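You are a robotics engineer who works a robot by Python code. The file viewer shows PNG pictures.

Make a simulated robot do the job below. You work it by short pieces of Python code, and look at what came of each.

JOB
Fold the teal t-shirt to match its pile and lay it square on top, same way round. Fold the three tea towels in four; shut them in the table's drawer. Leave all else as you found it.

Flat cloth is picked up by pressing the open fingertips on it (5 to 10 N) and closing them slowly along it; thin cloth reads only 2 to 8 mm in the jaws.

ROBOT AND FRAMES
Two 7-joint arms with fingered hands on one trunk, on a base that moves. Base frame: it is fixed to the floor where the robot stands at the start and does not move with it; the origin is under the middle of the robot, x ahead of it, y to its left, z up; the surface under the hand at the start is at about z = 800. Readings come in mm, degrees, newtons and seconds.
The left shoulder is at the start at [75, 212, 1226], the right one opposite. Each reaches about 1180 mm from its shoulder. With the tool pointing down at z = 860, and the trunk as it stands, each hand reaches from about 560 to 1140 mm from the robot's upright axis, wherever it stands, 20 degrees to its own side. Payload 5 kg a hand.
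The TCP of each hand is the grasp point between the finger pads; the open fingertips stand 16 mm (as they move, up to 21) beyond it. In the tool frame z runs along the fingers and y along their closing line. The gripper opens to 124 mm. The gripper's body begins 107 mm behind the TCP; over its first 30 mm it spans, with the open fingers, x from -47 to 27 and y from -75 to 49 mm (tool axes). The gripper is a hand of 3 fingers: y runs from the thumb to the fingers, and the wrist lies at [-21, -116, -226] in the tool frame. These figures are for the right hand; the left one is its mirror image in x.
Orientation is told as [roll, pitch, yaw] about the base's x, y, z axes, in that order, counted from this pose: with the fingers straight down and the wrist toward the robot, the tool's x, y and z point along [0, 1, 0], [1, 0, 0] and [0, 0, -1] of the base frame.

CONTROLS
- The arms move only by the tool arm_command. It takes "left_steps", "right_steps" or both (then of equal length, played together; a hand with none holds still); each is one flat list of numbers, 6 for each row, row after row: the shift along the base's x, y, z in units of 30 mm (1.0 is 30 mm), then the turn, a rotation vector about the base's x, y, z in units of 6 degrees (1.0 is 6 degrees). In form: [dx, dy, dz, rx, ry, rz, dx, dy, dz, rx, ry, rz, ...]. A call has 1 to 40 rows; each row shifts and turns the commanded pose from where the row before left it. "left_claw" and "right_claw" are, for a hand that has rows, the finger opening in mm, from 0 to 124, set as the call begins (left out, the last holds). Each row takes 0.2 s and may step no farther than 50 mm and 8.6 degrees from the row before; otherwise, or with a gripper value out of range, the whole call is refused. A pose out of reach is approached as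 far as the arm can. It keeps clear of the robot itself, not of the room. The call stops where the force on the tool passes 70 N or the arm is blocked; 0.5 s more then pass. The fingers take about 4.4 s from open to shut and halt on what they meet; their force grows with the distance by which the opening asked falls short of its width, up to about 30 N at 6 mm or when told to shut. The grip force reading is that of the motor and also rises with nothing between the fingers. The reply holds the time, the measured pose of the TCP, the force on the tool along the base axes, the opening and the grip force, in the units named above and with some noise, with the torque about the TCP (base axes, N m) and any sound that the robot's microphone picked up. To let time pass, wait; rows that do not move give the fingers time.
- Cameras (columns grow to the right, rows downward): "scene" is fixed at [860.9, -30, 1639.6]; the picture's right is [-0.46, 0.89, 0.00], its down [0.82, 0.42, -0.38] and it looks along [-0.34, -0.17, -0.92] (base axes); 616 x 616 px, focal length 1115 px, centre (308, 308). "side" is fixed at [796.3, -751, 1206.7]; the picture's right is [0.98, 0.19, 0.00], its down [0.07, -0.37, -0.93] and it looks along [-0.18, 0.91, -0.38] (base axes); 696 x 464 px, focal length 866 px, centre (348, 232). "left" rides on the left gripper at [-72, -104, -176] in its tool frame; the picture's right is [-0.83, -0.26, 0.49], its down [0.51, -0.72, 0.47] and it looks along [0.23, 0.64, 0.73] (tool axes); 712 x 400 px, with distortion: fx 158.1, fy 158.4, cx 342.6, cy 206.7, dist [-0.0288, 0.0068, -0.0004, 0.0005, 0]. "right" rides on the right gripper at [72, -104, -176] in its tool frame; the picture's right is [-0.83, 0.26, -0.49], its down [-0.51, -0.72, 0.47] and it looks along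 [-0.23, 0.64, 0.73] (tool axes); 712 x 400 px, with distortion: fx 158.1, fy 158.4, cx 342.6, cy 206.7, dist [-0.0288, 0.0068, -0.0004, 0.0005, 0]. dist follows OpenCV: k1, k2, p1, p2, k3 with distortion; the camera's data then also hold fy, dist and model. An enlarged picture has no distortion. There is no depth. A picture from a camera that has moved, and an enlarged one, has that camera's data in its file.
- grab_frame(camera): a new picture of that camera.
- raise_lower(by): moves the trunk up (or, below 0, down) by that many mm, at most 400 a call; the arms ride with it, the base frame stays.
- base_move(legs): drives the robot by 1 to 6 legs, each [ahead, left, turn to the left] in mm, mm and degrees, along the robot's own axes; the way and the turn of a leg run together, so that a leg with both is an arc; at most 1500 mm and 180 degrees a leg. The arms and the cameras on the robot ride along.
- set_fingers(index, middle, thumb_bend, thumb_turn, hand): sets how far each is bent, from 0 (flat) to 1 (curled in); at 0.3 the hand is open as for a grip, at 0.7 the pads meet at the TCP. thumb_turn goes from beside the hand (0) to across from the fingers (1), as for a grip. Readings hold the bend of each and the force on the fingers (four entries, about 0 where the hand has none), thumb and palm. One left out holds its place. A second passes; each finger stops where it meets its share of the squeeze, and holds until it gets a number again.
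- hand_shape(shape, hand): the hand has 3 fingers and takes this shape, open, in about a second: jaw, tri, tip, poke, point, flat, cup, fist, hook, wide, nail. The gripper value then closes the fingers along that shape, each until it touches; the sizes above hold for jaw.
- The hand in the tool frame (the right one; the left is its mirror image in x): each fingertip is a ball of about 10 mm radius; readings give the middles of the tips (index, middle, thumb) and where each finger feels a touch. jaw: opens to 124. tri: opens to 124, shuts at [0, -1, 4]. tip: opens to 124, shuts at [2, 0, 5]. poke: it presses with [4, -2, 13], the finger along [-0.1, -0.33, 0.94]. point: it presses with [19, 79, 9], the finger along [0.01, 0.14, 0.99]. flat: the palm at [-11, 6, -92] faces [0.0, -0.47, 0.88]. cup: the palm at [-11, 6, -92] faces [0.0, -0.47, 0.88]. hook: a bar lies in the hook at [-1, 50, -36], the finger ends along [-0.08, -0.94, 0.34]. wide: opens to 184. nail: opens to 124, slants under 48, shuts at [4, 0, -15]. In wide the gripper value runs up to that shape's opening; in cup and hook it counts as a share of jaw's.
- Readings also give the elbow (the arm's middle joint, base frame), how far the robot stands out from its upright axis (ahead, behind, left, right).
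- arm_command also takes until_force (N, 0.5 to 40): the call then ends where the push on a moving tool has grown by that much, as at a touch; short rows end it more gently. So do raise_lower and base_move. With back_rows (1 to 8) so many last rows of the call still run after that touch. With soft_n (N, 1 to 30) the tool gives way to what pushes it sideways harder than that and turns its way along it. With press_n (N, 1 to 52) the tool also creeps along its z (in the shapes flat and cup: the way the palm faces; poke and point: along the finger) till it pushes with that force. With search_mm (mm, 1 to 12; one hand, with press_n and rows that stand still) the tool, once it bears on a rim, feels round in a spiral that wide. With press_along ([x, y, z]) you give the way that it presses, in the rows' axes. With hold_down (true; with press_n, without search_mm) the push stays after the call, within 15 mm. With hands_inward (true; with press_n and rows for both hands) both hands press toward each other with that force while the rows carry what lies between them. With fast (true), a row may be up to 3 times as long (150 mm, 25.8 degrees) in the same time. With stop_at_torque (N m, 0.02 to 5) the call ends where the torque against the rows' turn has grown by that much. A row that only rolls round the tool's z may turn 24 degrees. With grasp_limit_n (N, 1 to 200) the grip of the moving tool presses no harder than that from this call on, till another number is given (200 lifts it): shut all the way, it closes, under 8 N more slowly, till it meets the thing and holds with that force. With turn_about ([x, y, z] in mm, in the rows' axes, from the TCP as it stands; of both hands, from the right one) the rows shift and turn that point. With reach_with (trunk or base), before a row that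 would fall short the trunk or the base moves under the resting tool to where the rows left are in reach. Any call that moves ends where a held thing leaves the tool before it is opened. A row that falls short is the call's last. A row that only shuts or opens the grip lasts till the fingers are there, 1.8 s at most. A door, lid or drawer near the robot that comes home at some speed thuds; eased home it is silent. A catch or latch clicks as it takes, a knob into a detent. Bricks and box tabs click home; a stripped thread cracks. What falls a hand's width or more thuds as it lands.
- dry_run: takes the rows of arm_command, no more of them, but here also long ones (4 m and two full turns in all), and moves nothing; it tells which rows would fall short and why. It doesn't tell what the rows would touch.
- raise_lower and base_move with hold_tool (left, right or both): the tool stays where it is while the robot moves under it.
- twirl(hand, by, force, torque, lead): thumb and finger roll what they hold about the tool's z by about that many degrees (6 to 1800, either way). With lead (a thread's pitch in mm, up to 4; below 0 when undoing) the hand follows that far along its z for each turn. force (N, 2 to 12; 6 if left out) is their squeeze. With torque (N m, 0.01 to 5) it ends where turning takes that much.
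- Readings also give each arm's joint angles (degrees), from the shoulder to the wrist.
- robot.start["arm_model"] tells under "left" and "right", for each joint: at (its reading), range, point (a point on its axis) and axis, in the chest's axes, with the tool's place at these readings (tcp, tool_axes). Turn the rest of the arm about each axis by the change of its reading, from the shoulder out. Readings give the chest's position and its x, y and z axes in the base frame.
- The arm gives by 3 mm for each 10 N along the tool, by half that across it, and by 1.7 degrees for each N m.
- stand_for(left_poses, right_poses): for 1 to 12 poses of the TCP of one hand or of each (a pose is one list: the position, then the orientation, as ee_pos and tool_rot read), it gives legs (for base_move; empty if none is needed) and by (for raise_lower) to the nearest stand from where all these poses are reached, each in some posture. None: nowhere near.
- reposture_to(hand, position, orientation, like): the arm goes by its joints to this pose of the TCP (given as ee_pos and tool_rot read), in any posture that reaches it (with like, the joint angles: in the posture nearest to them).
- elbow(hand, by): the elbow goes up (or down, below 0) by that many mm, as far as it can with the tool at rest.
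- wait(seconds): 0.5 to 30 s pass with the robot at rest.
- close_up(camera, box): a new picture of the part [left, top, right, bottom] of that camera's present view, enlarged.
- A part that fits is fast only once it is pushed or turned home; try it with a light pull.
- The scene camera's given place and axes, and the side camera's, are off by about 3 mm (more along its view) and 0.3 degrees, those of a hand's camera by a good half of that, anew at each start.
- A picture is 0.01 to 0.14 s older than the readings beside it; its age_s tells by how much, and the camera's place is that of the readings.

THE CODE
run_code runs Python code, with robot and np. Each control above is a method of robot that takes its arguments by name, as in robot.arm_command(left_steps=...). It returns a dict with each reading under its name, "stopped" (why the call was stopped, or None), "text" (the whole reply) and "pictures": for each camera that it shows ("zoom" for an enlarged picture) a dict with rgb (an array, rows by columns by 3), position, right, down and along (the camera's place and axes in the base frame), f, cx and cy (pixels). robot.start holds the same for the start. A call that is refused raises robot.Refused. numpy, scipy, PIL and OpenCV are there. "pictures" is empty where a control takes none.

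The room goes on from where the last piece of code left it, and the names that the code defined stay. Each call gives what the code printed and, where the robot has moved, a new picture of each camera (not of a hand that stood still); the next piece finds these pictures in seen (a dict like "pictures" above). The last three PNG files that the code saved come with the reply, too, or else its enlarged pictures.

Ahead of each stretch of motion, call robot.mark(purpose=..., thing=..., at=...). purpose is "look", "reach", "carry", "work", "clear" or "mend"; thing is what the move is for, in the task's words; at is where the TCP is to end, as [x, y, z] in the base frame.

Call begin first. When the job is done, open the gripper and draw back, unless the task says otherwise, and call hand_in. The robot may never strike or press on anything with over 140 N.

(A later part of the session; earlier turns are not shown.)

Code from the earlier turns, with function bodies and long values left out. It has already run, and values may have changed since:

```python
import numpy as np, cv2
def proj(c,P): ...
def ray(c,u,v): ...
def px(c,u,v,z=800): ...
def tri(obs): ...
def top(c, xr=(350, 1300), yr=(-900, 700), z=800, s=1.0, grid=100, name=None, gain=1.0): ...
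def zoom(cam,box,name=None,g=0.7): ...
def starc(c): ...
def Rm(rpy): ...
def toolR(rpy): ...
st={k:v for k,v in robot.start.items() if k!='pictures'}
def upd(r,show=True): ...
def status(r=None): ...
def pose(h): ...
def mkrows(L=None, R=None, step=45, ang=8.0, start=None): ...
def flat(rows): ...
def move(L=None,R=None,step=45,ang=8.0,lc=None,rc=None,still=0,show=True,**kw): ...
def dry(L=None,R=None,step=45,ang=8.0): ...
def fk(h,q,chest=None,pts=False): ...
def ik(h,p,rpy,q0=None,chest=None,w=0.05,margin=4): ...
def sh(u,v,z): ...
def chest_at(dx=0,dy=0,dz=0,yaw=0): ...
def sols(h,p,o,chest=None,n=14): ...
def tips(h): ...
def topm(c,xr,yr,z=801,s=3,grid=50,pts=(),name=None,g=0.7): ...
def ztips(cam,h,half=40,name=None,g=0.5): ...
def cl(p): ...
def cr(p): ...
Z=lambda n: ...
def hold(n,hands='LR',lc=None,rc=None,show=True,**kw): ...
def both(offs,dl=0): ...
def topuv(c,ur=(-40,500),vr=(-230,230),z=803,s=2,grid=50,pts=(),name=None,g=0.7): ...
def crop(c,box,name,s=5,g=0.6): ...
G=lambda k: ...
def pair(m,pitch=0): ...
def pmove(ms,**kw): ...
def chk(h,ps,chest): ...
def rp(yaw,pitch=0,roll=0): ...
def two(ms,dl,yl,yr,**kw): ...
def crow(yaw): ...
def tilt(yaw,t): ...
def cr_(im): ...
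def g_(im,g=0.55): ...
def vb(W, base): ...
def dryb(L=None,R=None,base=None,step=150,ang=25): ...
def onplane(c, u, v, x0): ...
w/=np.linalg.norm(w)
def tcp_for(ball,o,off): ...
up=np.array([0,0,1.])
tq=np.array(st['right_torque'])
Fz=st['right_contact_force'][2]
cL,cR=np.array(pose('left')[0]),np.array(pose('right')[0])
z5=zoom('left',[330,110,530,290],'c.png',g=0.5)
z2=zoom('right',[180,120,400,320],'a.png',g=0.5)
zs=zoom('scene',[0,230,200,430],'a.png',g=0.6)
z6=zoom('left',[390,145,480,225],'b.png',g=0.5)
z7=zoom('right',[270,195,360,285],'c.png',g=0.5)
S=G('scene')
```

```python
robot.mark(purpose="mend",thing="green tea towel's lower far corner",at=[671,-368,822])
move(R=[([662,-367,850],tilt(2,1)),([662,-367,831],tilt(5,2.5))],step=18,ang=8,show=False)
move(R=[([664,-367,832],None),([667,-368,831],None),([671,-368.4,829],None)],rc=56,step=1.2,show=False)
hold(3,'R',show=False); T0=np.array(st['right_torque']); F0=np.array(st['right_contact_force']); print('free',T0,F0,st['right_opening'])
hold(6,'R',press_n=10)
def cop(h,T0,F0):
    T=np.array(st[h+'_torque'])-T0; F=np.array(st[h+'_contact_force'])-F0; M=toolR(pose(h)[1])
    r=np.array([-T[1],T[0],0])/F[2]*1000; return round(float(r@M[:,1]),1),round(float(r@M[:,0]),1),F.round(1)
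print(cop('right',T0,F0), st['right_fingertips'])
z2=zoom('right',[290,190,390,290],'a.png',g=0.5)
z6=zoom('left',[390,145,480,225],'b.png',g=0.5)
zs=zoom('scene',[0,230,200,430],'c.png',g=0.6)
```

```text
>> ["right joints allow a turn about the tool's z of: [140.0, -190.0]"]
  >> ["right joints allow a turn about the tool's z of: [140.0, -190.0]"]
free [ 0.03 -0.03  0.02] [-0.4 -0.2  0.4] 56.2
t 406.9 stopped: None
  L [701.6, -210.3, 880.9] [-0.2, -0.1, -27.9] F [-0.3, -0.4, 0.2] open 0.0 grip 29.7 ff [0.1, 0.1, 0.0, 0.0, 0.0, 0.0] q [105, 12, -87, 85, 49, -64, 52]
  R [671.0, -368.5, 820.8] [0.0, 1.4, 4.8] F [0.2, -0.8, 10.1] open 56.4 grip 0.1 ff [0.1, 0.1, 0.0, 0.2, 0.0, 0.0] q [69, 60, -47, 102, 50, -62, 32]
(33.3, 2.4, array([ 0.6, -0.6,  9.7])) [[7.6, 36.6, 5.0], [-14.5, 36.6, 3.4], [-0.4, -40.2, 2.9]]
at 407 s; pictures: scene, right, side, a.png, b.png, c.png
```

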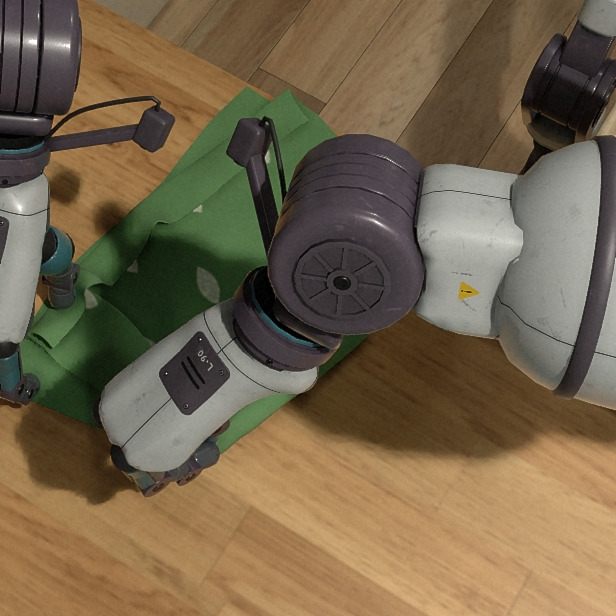

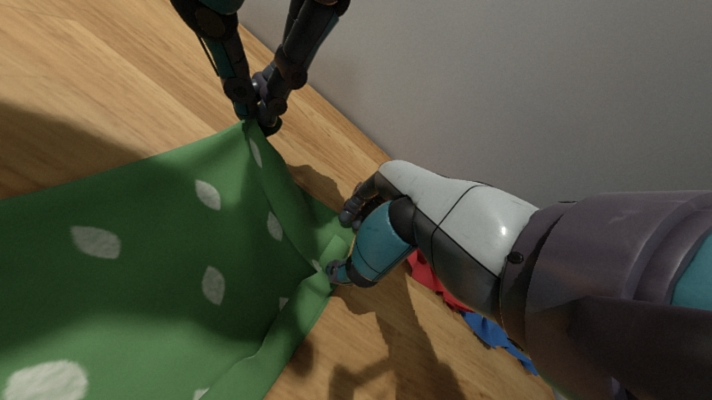

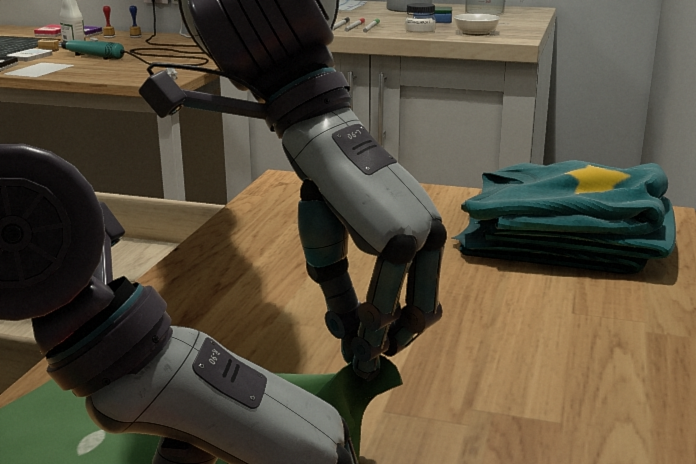

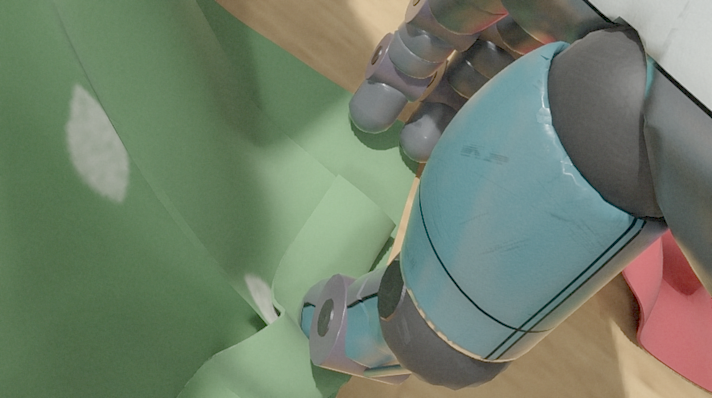

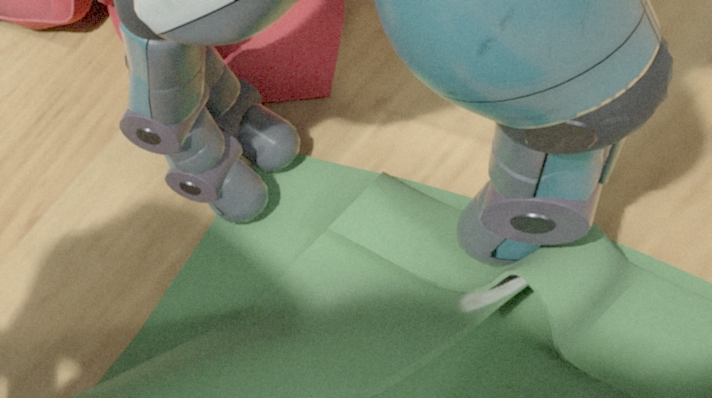

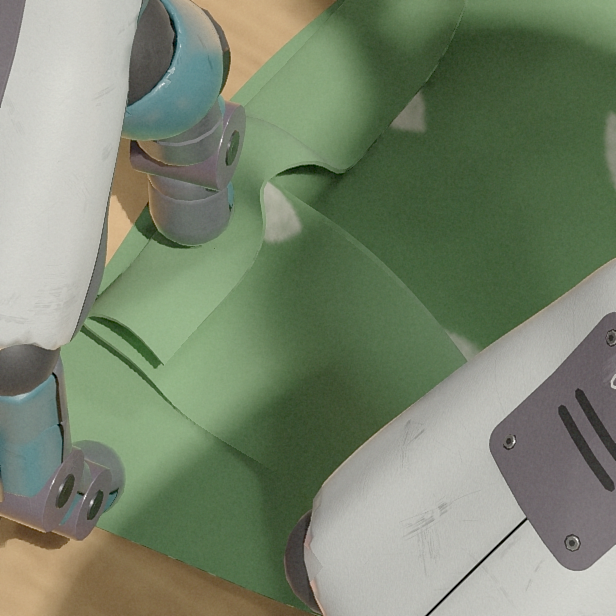

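```python
ax=Rm([0,0,5]).apply([0,1,0])
def turnrows(degs): return [np.r_[0,0,0,ax*d/6] for d in degs]
r=upd(robot.arm_command(right_steps=flat(turnrows([-1.2,0,0])),press_n=10),False)
print(pose('right'),cop('right',T0,F0))
sched=np.diff([1.3,1.3,1.3,1.4,1.5,1.7,2.0,2.5,3.2,4.2,5.2,6,6])
r=upd(robot.arm_command(right_steps=flat(turnrows(sched)),right_claw=0,press_n=10))
print(cop('right',T0,F0))
zs=zoom('scene',[0,230,200,430],'a.png',g=0.6)
cR=np.array(pose('right')[0])
move(R=[(cR+[-3,-4,30],tilt(0,3)),([665,-378,884],tilt(-8,0))],step=15)
z6=zoom('left',[390,125,500,225],'b.png',g=0.5)
zs=zoom('scene',[0,200,240,440],'c.png',g=0.6)
```

```text
(array([ 671.1, -368.5,  820.5]), array([0. , 0.7, 4.8])) (19.4, -3.6, array([ 0.1,  0.5, 10.2]))
t 413.2 stopped: None
  L [701.6, -210.6, 881.3] [-0.1, -0.2, -27.9] F [-0.6, -0.3, 0.3] open 0.0 grip 29.8 ff [0.0, 0.1, 0.1, 0.0, 0.1, 0.1] q [105, 12, -87, 85, 49, -64, 52]
  R [671.2, -368.7, 820.9] [0.3, 5.3, 4.7] F [1.2, -1.7, 10.3] open 0.0 grip 30.0 ff [0.0, 0.0, 0.0, 0.0, 0.1, 0.0] q [71, 58, -47, 100, 52, -66, 30]
(8.1, 0.3, array([ 1.6, -1.5,  9.9]))
t 414.9 stopped: None
  L [702.4, -210.6, 880.8] [-0.1, -0.1, -27.9] F [-0.5, -0.4, 0.4] open 0.0 grip 29.5 ff [0.0, 0.0, 0.1, 0.0, 0.0, 0.1] q [105, 12, -87, 85, 49, -64, 52]
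  R [664.1, -377.8, 878.3] [-0.1, 0.6, -7.8] F [-0.5, 0.2, 0.2] open 0.0 grip 30.3 ff [0.0, 0.0, 0.0, 0.1, 0.0, 0.1] q [70, 61, -44, 108, 44, -72, 46]
  >> ["right joints allow a turn about the tool's z of: [130.0, -210.0]"]
at 415 s; pictures: scene, right, side, a.png, b.png, c.png
```

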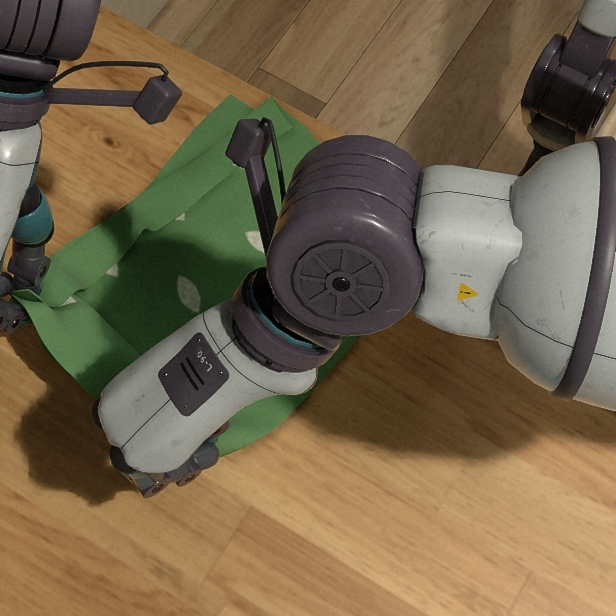

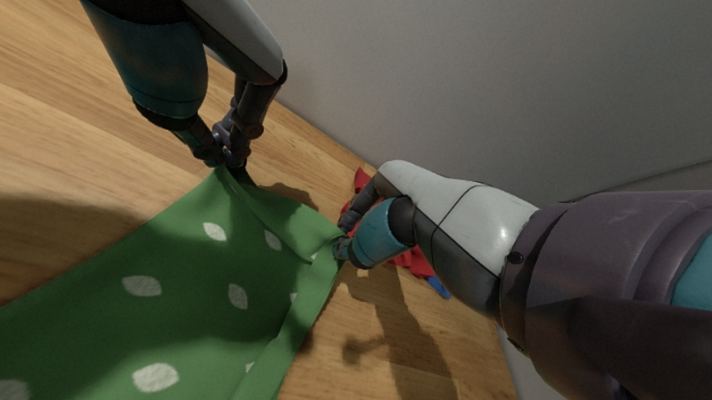

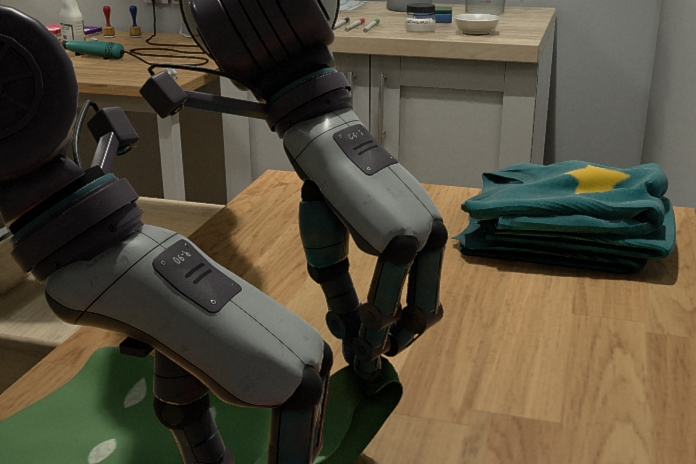

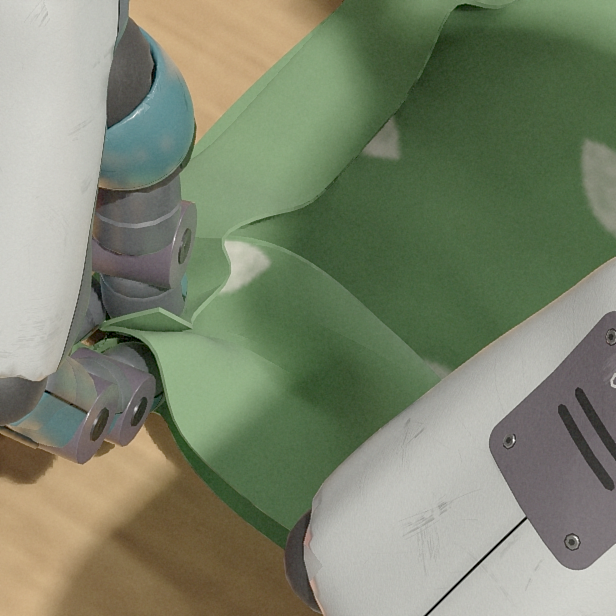

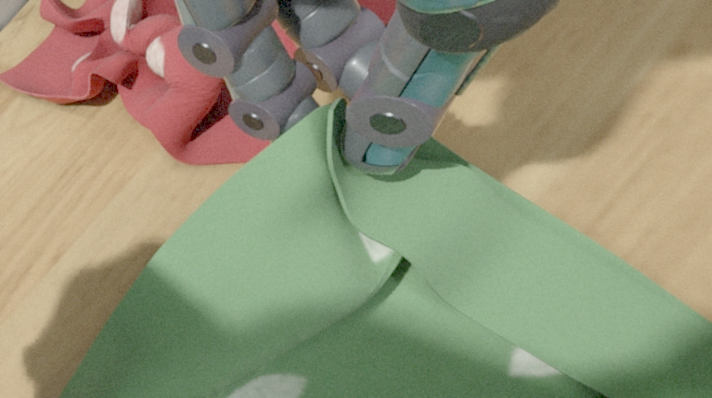

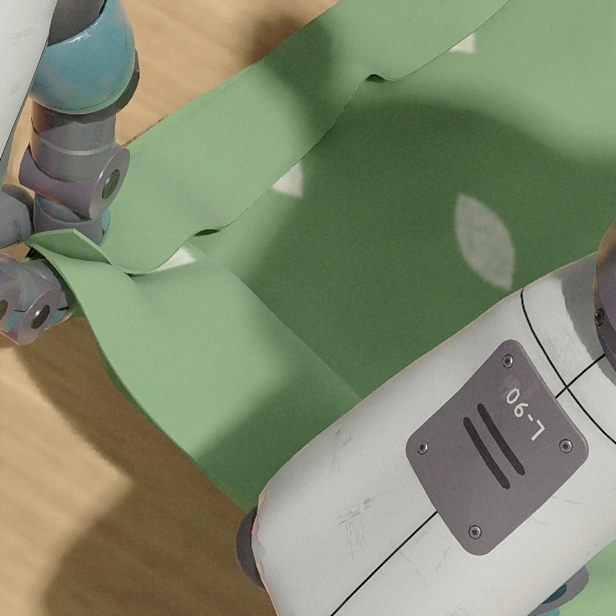

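```python
def pair(m,th,d=174,yl=-14,yr=6,pit=0,dz=3):
    e=Rm([0,0,th]).apply([0,d/2,0]); c=np.array(m,float)
    return (c+e,rp(th+yl,pit)),(c-e+[0,0,dz],rp(th+yr,pit))
def path(ms,**kw):
    P_=[pair(m[:3],m[3],pit=(m[4] if len(m)>4 else 0),**kw) for m in ms]; return [p[0] for p in P_],[p[1] for p in P_]
WL,WR=path([(672,-270,1000,-11,-4),(700,-200,1135,-7,-14),(735,-165,1135,-4.6,-14)])
WL2,WR2=path([(700,-162,1085,-4.6,-10),(470,-144,925,-4.6,0),(550,-150,945,-4.6,0),(680,-160,835,-4.6,0)])
r=dryb(WL+WL2,WR+WR2,step=45,ang=8)
if 'every row' in r['text']:
    robot.mark(purpose="work",thing="green tea towel, second fold",at=[680,-75,830])
    move(WL,WR,step=30,still=2)
    z6=zoom('left',[300,130,560,400],'b.png',g=0.5)
    z2=zoom('right',[160,110,420,400],'a.png',g=0.5)
```

```text
24 ['every row is in reach']
t 418.9 stopped: None
  L [742.1, -78.3, 1134.5] [4.6, -13.5, -19.4] F [-0.2, -0.3, 0.4] open 0.0 grip 30.6 ff [0.0, 0.0, 0.0, 0.0, 0.0, 0.0] q [119, 25, -78, 99, 49, -75, 55]
  R [728.3, -252.1, 1137.4] [-0.5, -14.2, 1.5] F [-0.1, 0.0, -0.1] open 0.0 grip 29.9 ff [0.0, 0.0, 0.0, 0.0, 0.0, 0.1] q [93, 48, -43, 110, 44, -84, 41]
  >> ["left joints allow a turn about the tool's z of: [200.0, -130.0]", "right joints allow a turn about the tool's z of: [130.0, -210.0]"]
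at 419 s; pictures: scene, right, left, side, b.png, a.png
```

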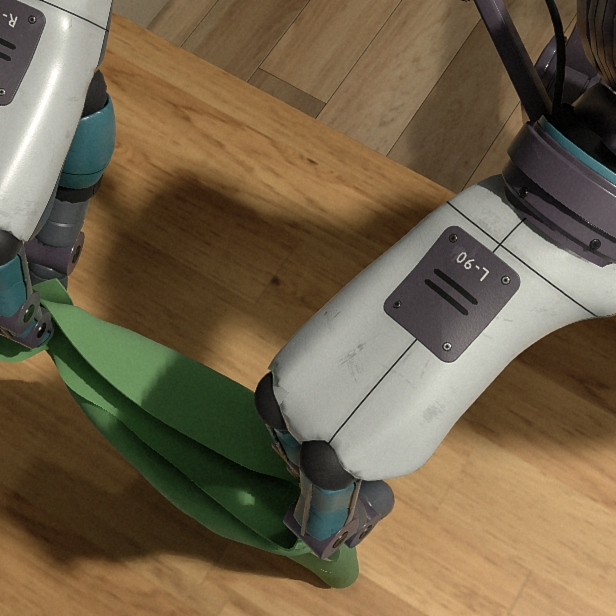

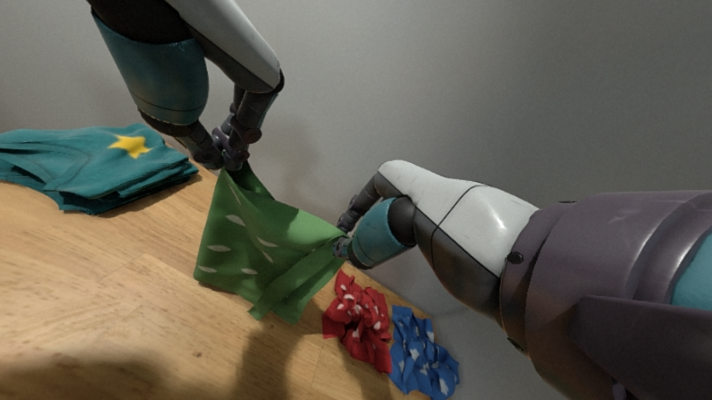

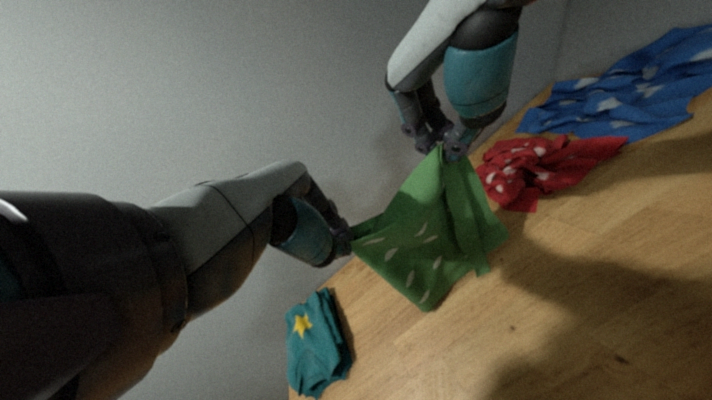

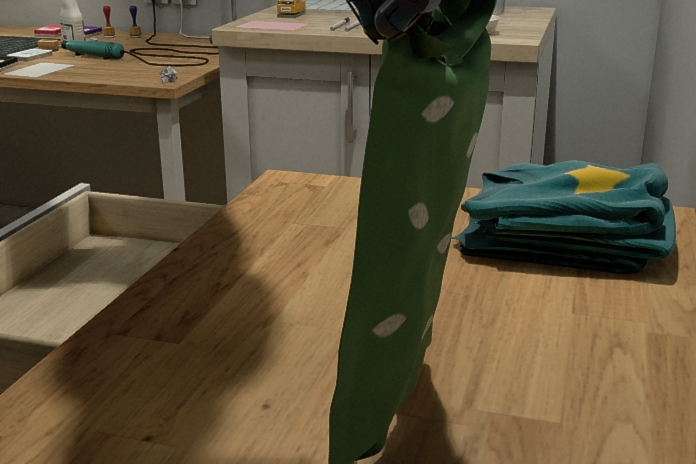

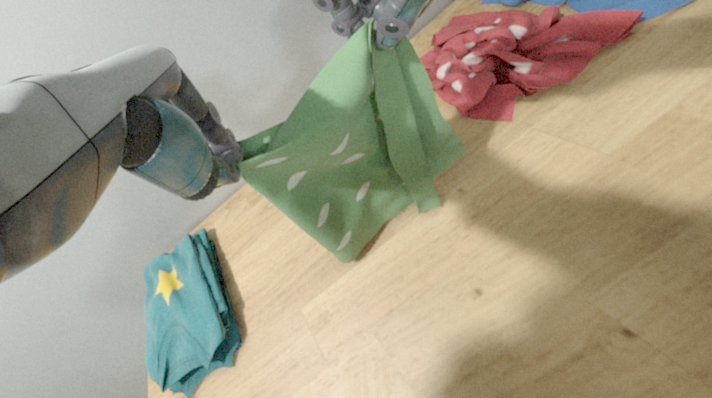

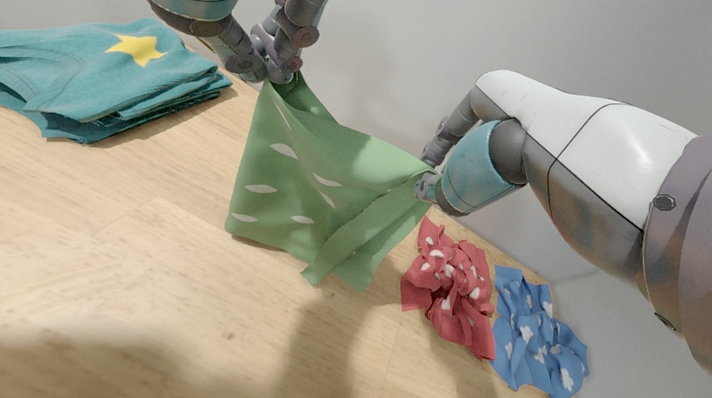

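```python
for k,(a,b) in {'fold':((227,231),(347,262)),'nose':((313,287),(441,206)),'flap':((301,274),(421,212)),'B':((364,292),(463,152))}.items():
    print(k,tri([(z2,*a),(z6,*b)]))
z7=zoom('right',[230,260,320,340],'a.png',g=0.45)
z8=zoom('left',[440,200,530,300],'b.png',g=0.45)
```

```text
fold (array([720.1, -72. , 813.7]), [3.3, 3.3])
nose (array([ 696. , -240.1,  791.9]), [0.5, 0.5])
flap (array([ 701.5, -209.3,  814.2]), [1.0, 1.0])
B (array([ 708.7, -319.5,  833.5]), [3.8, 3.8])
at 420 s; pictures: a.png, b.png
```

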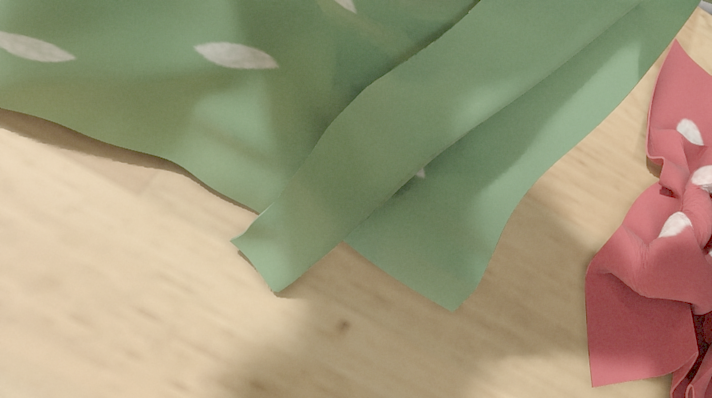

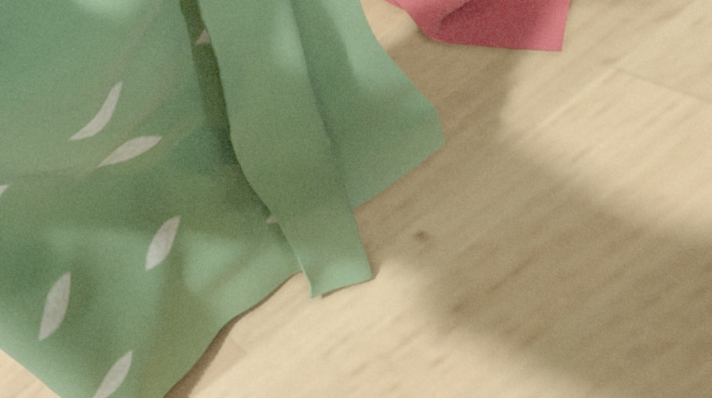

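```python
WL,WR=path([(640,-160,1150,-4.6,-20),(535,-152,1145,-4.6,-26),(560,-154,1095,-4.6,-20),(700,-165,965,-4.6,-6),(815,-174,865,-4.6,0),(846,-177,836,-4.6,0)])
r=dryb(WL,WR,step=40,ang=8)
if 'every row' in r['text']:
    robot.mark(purpose="mend",thing="green tea towel's skewed layers",at=[839,-264,825])
    move(WL[:2],WR[:2],step=28,still=2,show=False)
    move(WL[2:],WR[2:],step=30)
    S=G('scene'); topm(S,(450,900),(-400,20),z=803,s=2,name='a.png');
    z2=zoom('right',[160,110,420,400],'b.png',g=0.5)
```

```text
19 ['every row is in reach']
  >> ["left joints allow a turn about the tool's z of: [250.0, -80.0]", "right joints allow a turn about the tool's z of: [0.0, -250.0]"]
t 427.7 stopped: None
  L [852.8, -90.3, 835.2] [-0.2, -0.1, -18.5] F [-0.3, -0.2, 0.5] open 0.0 grip 30.3 ff [0.0, 0.1, 0.1, 0.1, 0.0, 0.1] q [104, 13, -86, 64, 54, -54, 41]
  R [838.7, -262.6, 837.1] [-0.2, -0.3, 1.5] F [-0.2, -0.2, 0.2] open 0.0 grip 29.3 ff [0.0, 0.0, 0.0, 0.0, 0.0, 0.1] q [83, 37, -51, 78, 41, -66, 31]
  >> ["left joints allow a turn about the tool's z of: [70.0, -90.0]", "right joints allow a turn about the tool's z of: [90.0, -90.0]"]
at 428 s; pictures: scene, right, left, side, a.png, b.png
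```

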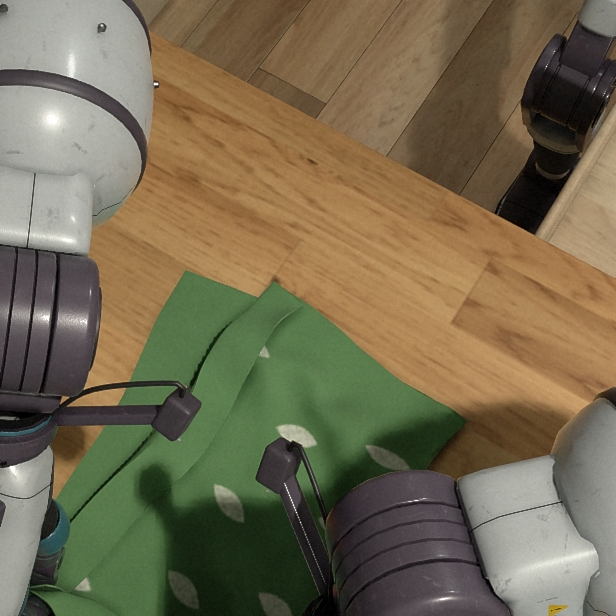

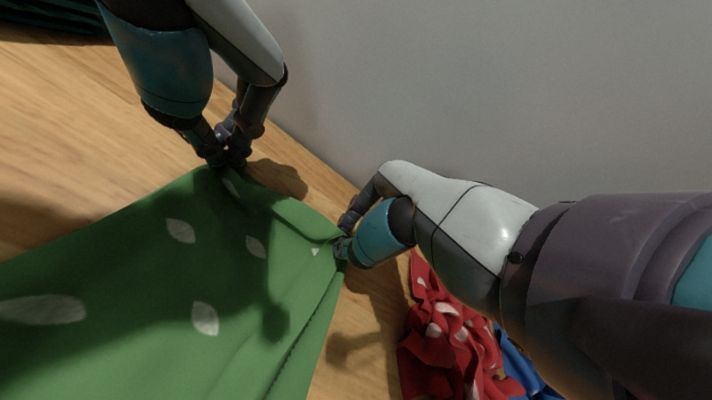

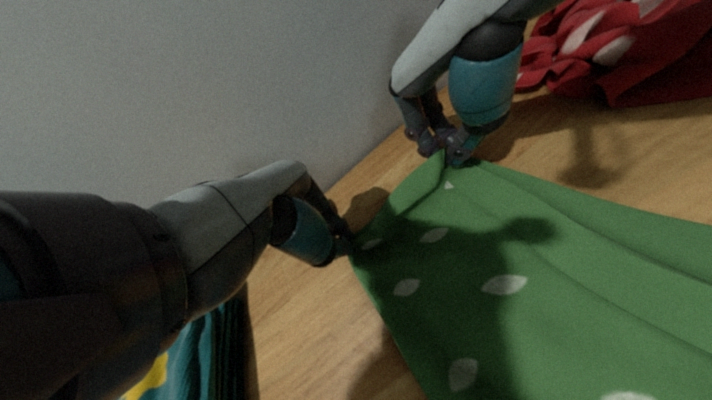

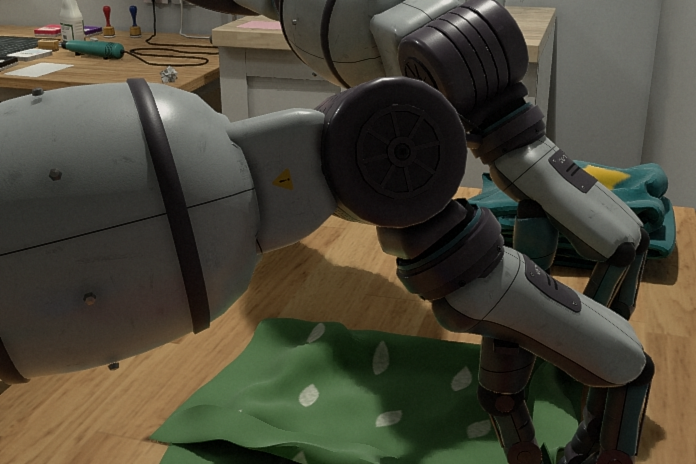

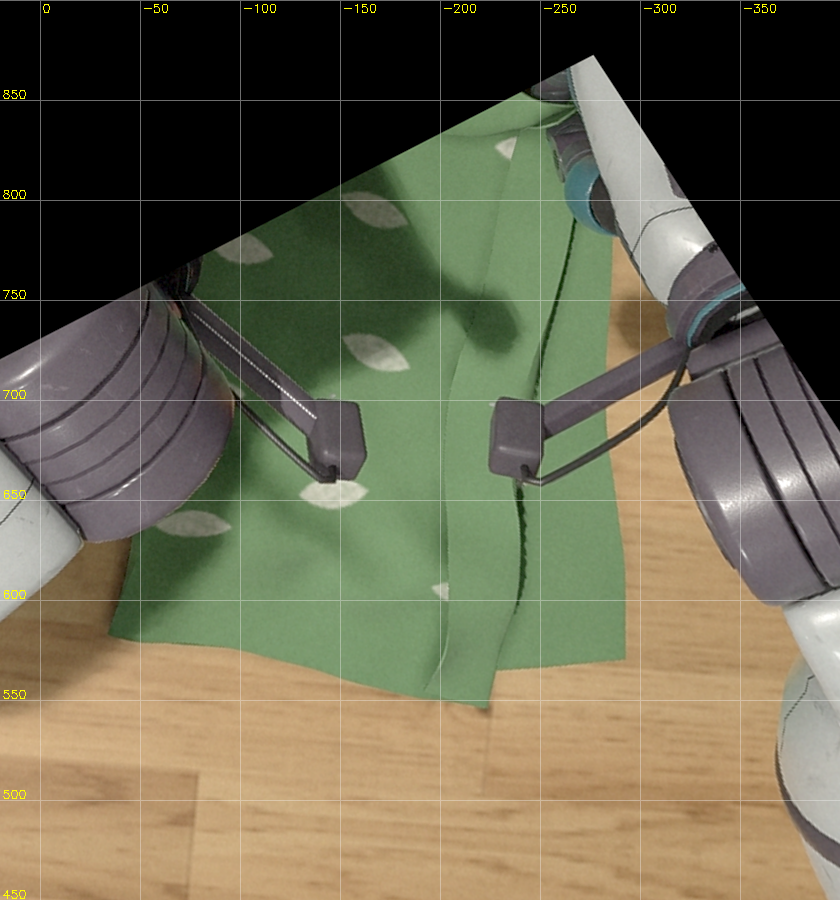

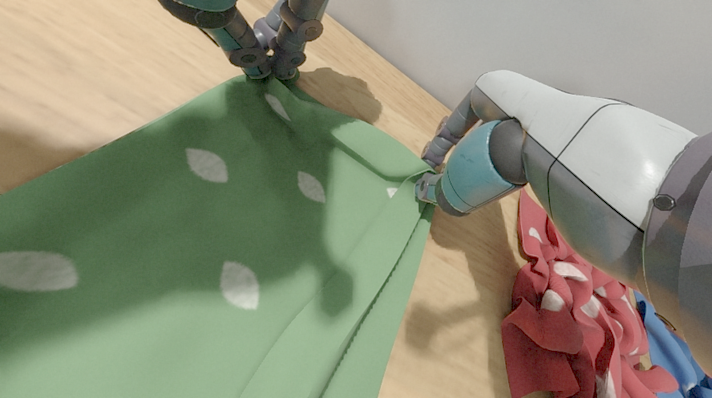

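```python
hold(2,'R',show=False); T0=np.array(st['right_torque']); F0=np.array(st['right_contact_force'])
cR=np.array(pose('right')[0])
move(R=[([cR[0],cR[1],825],tilt(1.5,4))],step=8,show=False)
hold(4,'R',press_n=4); print(cop('right',T0,F0))
cR=np.array(pose('right')[0]); e=Rm([0,0,1.5]).apply([1,0,0])
move(R=[(cR,None),(cR+e*24,tilt(1.5,1.5))],rc=48,step=3,press_n=4,still=1); print(cop('right',T0,F0))
z2=zoom('right',[280,180,400,300],'a.png',g=0.5)
z6=zoom('left',[380,110,500,220],'b.png',g=0.5)
z7=zoom('side',[480,330,696,464],'c.png',g=0.5)
```

```text
>> ["right joints allow a turn about the tool's z of: [80.0, -80.0]"]
t 430.2 stopped: None
  L [852.6, -90.2, 835.5] [-0.2, -0.1, -18.5] F [-0.3, -0.1, 0.4] open 0.0 grip 29.8 ff [0.1, 0.1, 0.0, 0.0, 0.0, 0.0] q [104, 13, -86, 64, 54, -54, 41]
  R [838.1, -261.8, 823.8] [0.2, 4.3, 1.5] F [0.1, -0.1, 2.2] open 0.0 grip 29.5 ff [0.0, 0.0, 0.0, 0.1, 0.0, 0.0] q [85, 35, -52, 74, 44, -68, 28]
(-10.9, -15.5, array([0.3, 0.2, 1.9]))
t 433.2 stopped: None
  L [852.4, -90.0, 835.8] [-0.2, -0.2, -18.5] F [-0.3, -0.1, 0.4] open 0.0 grip 29.7 ff [0.0, 0.0, 0.0, 0.0, 0.0, 0.0] q [104, 13, -86, 64, 54, -54, 41]
  R [861.9, -261.4, 821.9] [-0.3, 1.3, 1.3] F [-1.5, -0.5, 4.1] open 46.7 grip 0.1 ff [0.0, 0.0, 0.0, 0.0, 0.0, 0.1] q [85, 34, -52, 71, 42, -65, 28]
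  >> ["right joints allow a turn about the tool's z of: [80.0, -80.0]"]
(23.4, -11.1, array([-1.3, -0.2,  3.8]))
at 433 s; pictures: scene, right, side, a.png, b.png, c.png
```

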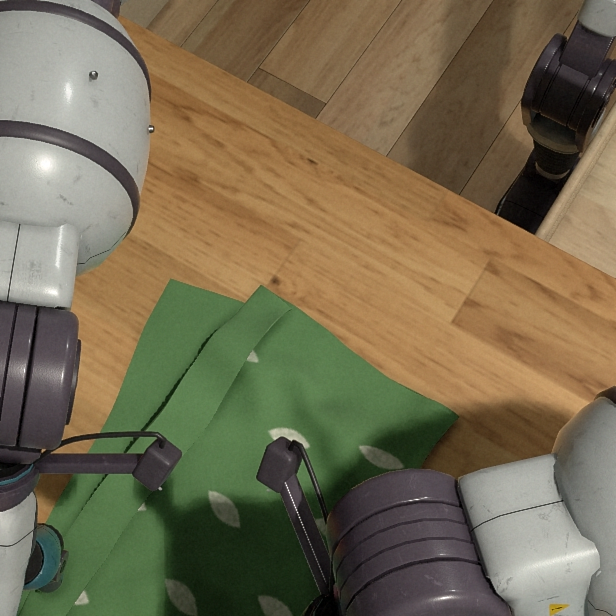

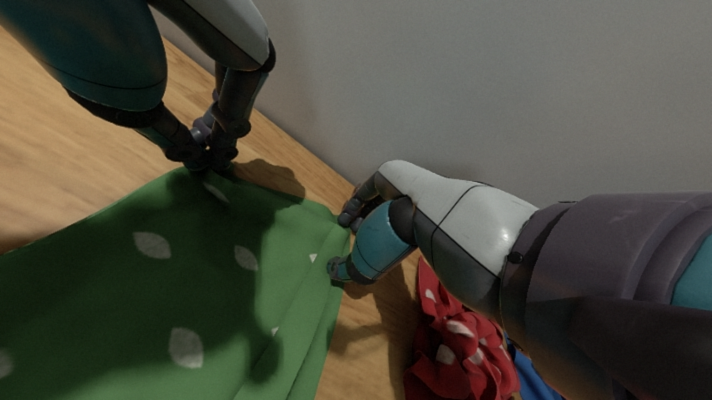

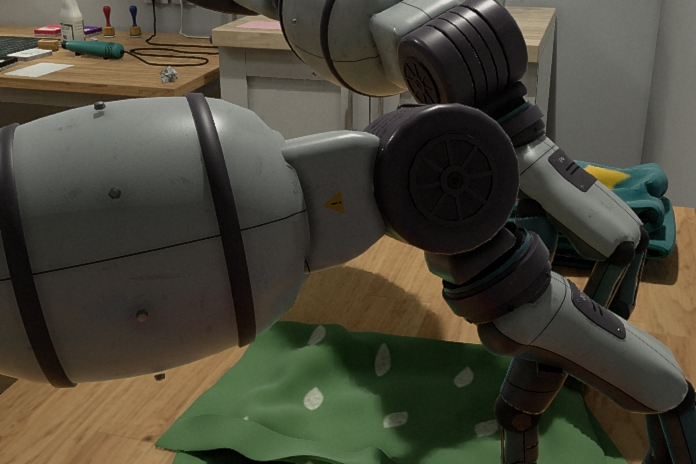

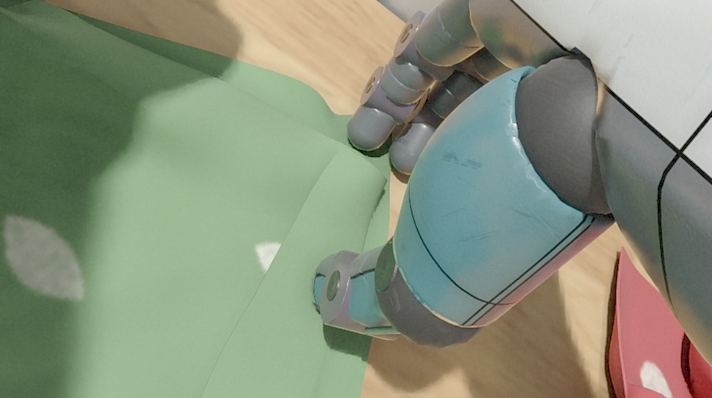

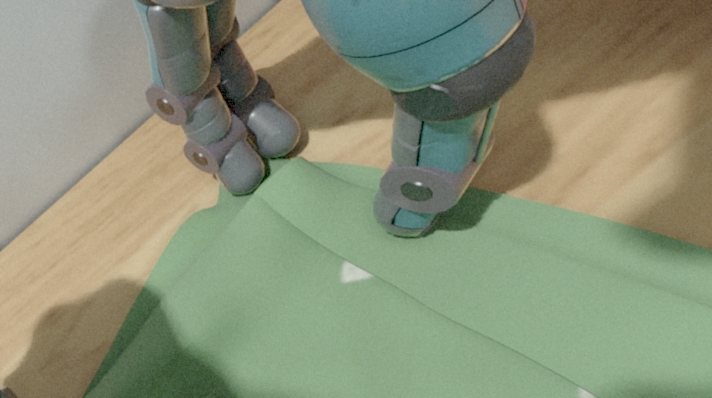

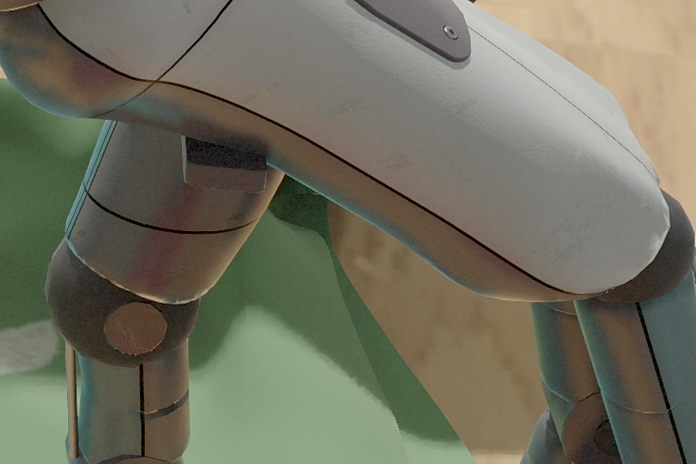

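```python
move(R=[(None,tilt(1.5,-0.3))],still=2,press_n=6,show=False); print(cop('right',T0,F0))
hold(9,'R',rc=0,press_n=6); print(cop('right',T0,F0))
cR=np.array(pose('right')[0])
move(R=[(cR+[-4,0,26],tilt(1.5,0))],step=13)
z2=zoom('right',[280,180,400,300],'a.png',g=0.5)
z6=zoom('left',[380,110,500,220],'b.png',g=0.5)
S=G('scene'); topm(S,(450,900),(-400,20),z=803,s=2,name='c.png');
```

```text
>> ["right joints allow a turn about the tool's z of: [80.0, -80.0]"]
(-40.0, -0.8, array([0. , 0.4, 6. ]))
t 438.5 stopped: None
  L [852.2, -90.0, 835.9] [-0.2, -0.2, -18.5] F [-0.2, -0.2, 0.5] open 0.0 grip 30.0 ff [0.0, 0.0, 0.1, 0.0, 0.1, 0.1] q [104, 13, -86, 64, 54, -54, 41]
  R [861.8, -261.3, 822.6] [0.2, -0.1, 1.3] F [0.2, 0.8, 5.8] open 0.0 grip 30.3 ff [0.1, 0.0, 0.0, 0.0, 0.0, 0.1] q [84, 34, -51, 72, 42, -64, 28]
(-7.4, -3.5, array([0.4, 1.1, 5.5]))
t 439.5 stopped: None
  L [852.7, -90.1, 835.6] [-0.2, -0.1, -18.5] F [-0.1, -0.5, 0.4] open 0.0 grip 29.8 ff [0.0, 0.0, 0.1, 0.0, 0.1, 0.1] q [104, 13, -86, 64, 54, -54, 41]
  R [858.1, -262.0, 846.6] [0.2, -0.1, 1.9] F [-0.1, -0.4, 0.1] open 0.0 grip 29.5 ff [0.0, 0.0, 0.0, 0.0, 0.0, 0.1] q [85, 35, -50, 74, 42, -66, 28]
  >> ["right joints allow a turn about the tool's z of: [80.0, -80.0]"]
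at 440 s; pictures: scene, right, side, a.png, b.png, c.png
```

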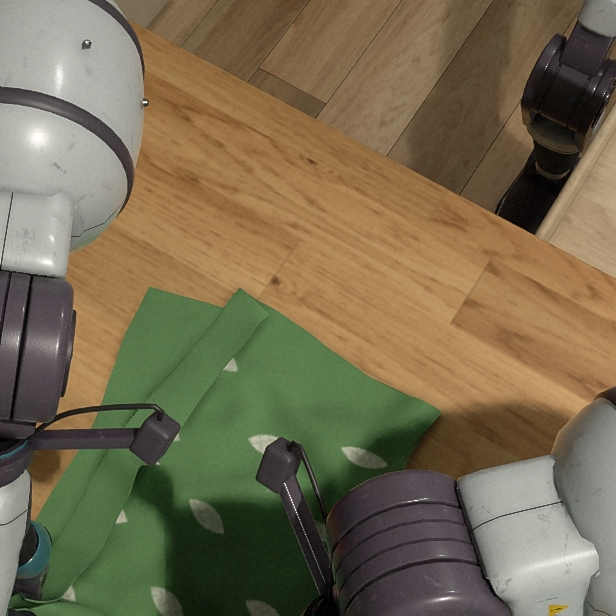

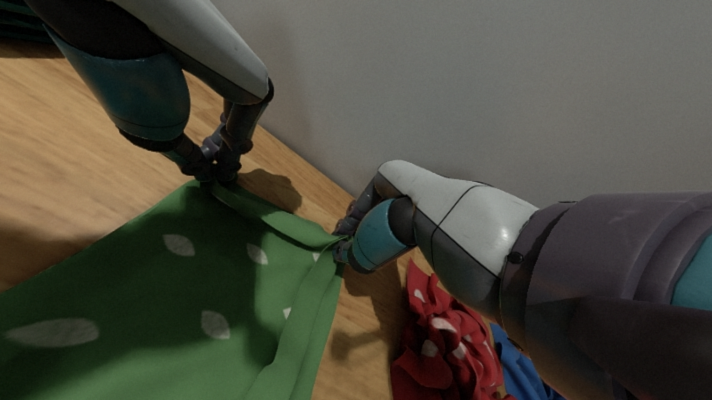

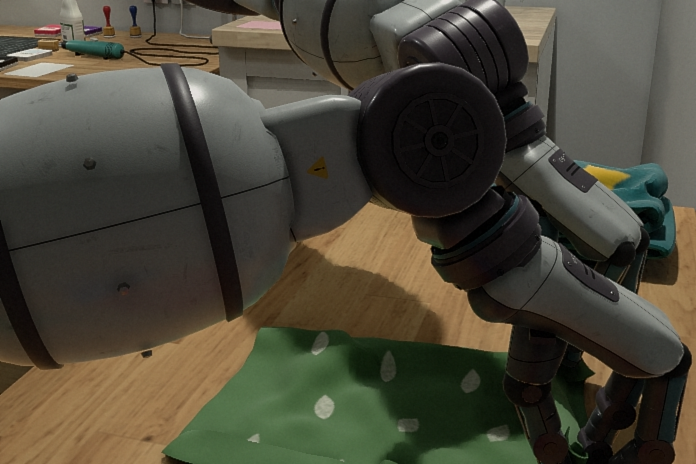

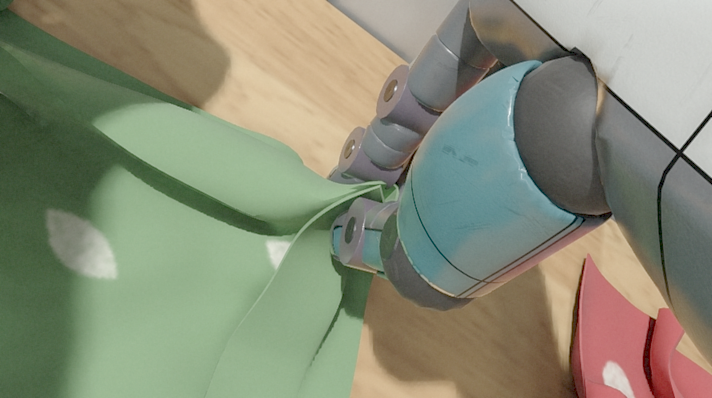

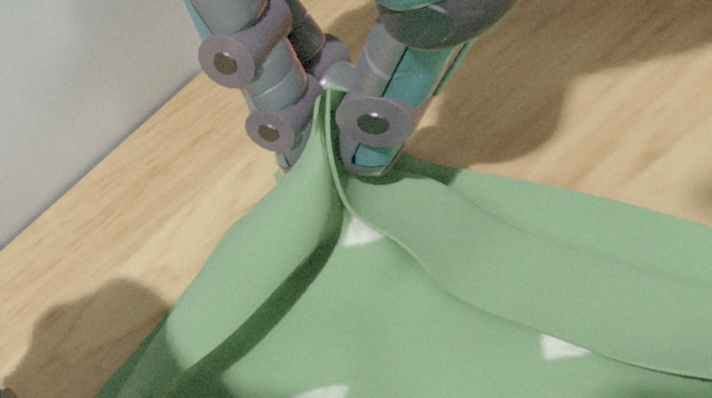

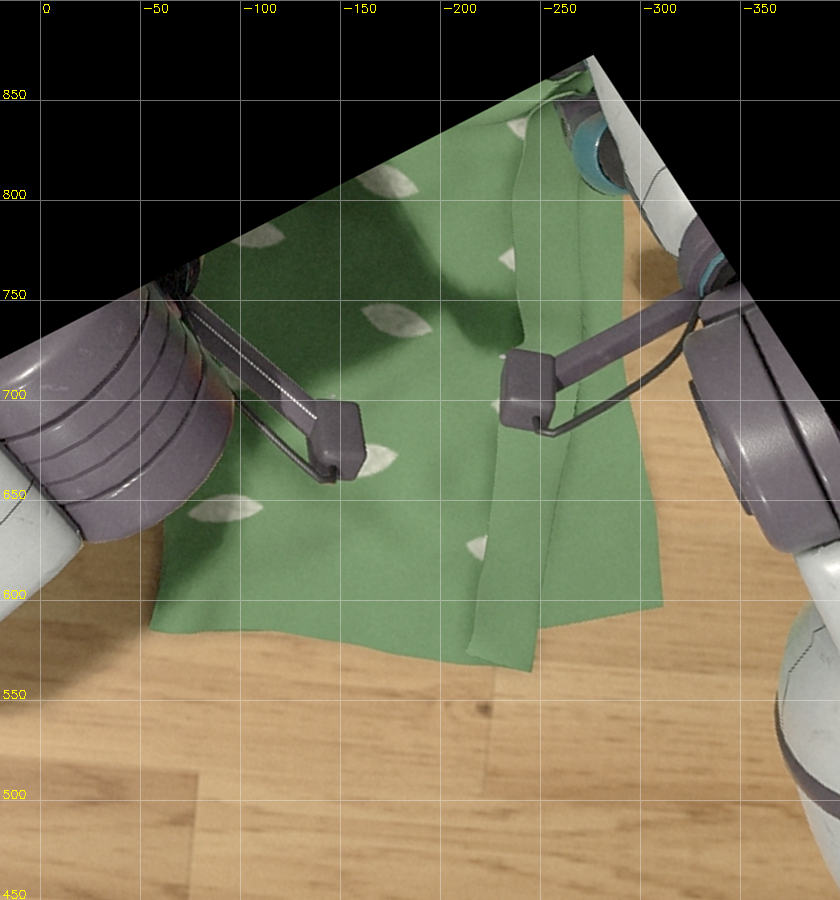

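```python
z7=zoom('side',[520,370,661,464],'c.png',g=0.45)
z6=zoom('left',[400,130,470,190],'b.png',g=0.45)
z2=zoom('right',[305,205,365,285],'a.png',g=0.45)
```

```text
at 440 s; pictures: c.png, b.png, a.png
```

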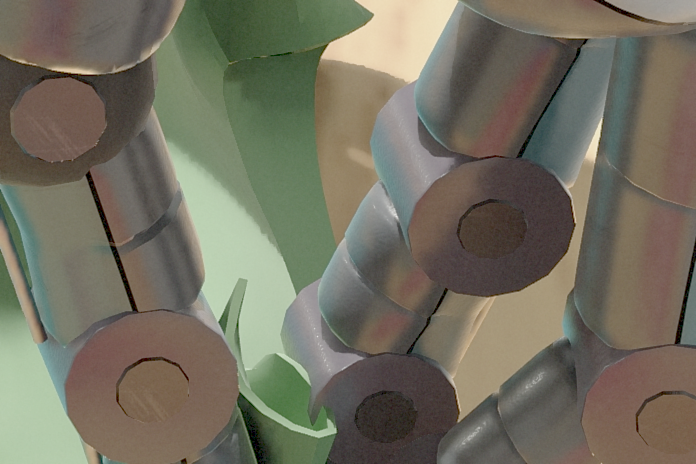

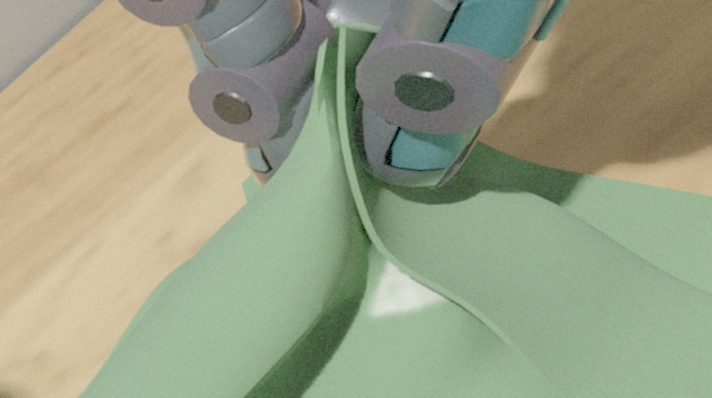

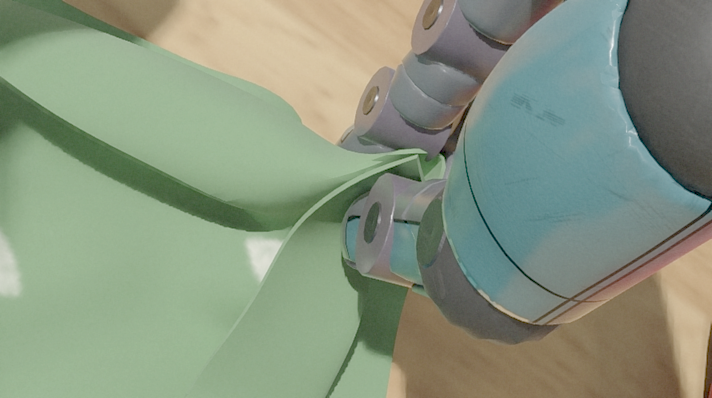

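```python
for z in (802,815,830):
    print(z,'left',[px(z6,*uv,z).tolist() for uv in [(244,185),(150,293),(480,145),(700,195)]],'right',[px(z2,*uv,z).tolist() for uv in [(150,38),(255,85),(298,118),(408,290),(388,398)]])
print('side',[px(z7,*uv,802).tolist() for uv in [(322,55),(320,180),(338,245)]])
print(tips('right'))
```

```text
802 left [[884.5, -264.8, 802.0], [881.4, -228.6, 802.0], [846.3, -293.9, 802.0], [805.0, -296.5, 802.0]] right [[881.1, -186.9, 802.0], [885.8, -222.8, 802.0], [883.3, -240.4, 802.0], [849.9, -295.8, 802.0], [818.2, -299.4, 802.0]]
815 left [[875.0, -256.1, 815.0], [872.1, -222.1, 815.0], [839.2, -283.4, 815.0], [800.4, -285.8, 815.0]] right [[873.5, -187.3, 815.0], [877.8, -221.1, 815.0], [875.5, -237.7, 815.0], [844.1, -289.7, 815.0], [814.3, -293.1, 815.0]]
830 left [[864.0, -246.1, 830.0], [861.4, -214.6, 830.0], [831.0, -271.3, 830.0], [795.1, -273.5, 830.0]] right [[864.6, -187.8, 830.0], [868.7, -219.2, 830.0], [866.5, -234.5, 830.0], [837.4, -282.8, 830.0], [809.8, -285.9, 830.0]]
side [[873.8, -77.7, 802.0], [871.3, -117.8, 802.0], [873.1, -136.5, 802.0]]
[[ 859.00886911 -252.94784019  841.73354752]
 [ 858.50931492 -277.18351406  843.34679202]
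 [ 843.35914497 -263.87998691  843.76930356]]
at 440 s; pictures: none, as the robot has not moved
```

```python
cR=np.array(pose('right')[0])
move(R=[(cR+[-8,5,32],None)],step=16)
z2=zoom('right',[270,180,400,320],'a.png',g=0.5)
z6=zoom('left',[370,90,510,220],'b.png',g=0.5)
z7=zoom('side',[480,330,681,464],'c.png',g=0.45)
```

```text
t 440.8 stopped: None
  L [852.6, -90.1, 835.5] [-0.2, -0.1, -18.5] F [-0.1, -0.1, 0.2] open 0.0 grip 30.3 ff [0.0, 0.0, 0.1, 0.0, 0.0, 0.0] q [104, 13, -86, 64, 54, -54, 41]
  R [850.0, -257.0, 877.6] [0.2, 0.0, 1.8] F [-0.2, -0.3, 0.1] open 0.0 grip 30.3 ff [0.0, 0.0, 0.0, 0.0, 0.1, 0.0] q [86, 36, -50, 77, 43, -69, 29]
  >> ["right joints allow a turn about the tool's z of: [120.0, -90.0]"]
at 441 s; pictures: scene, right, side, a.png, b.png, c.png
```

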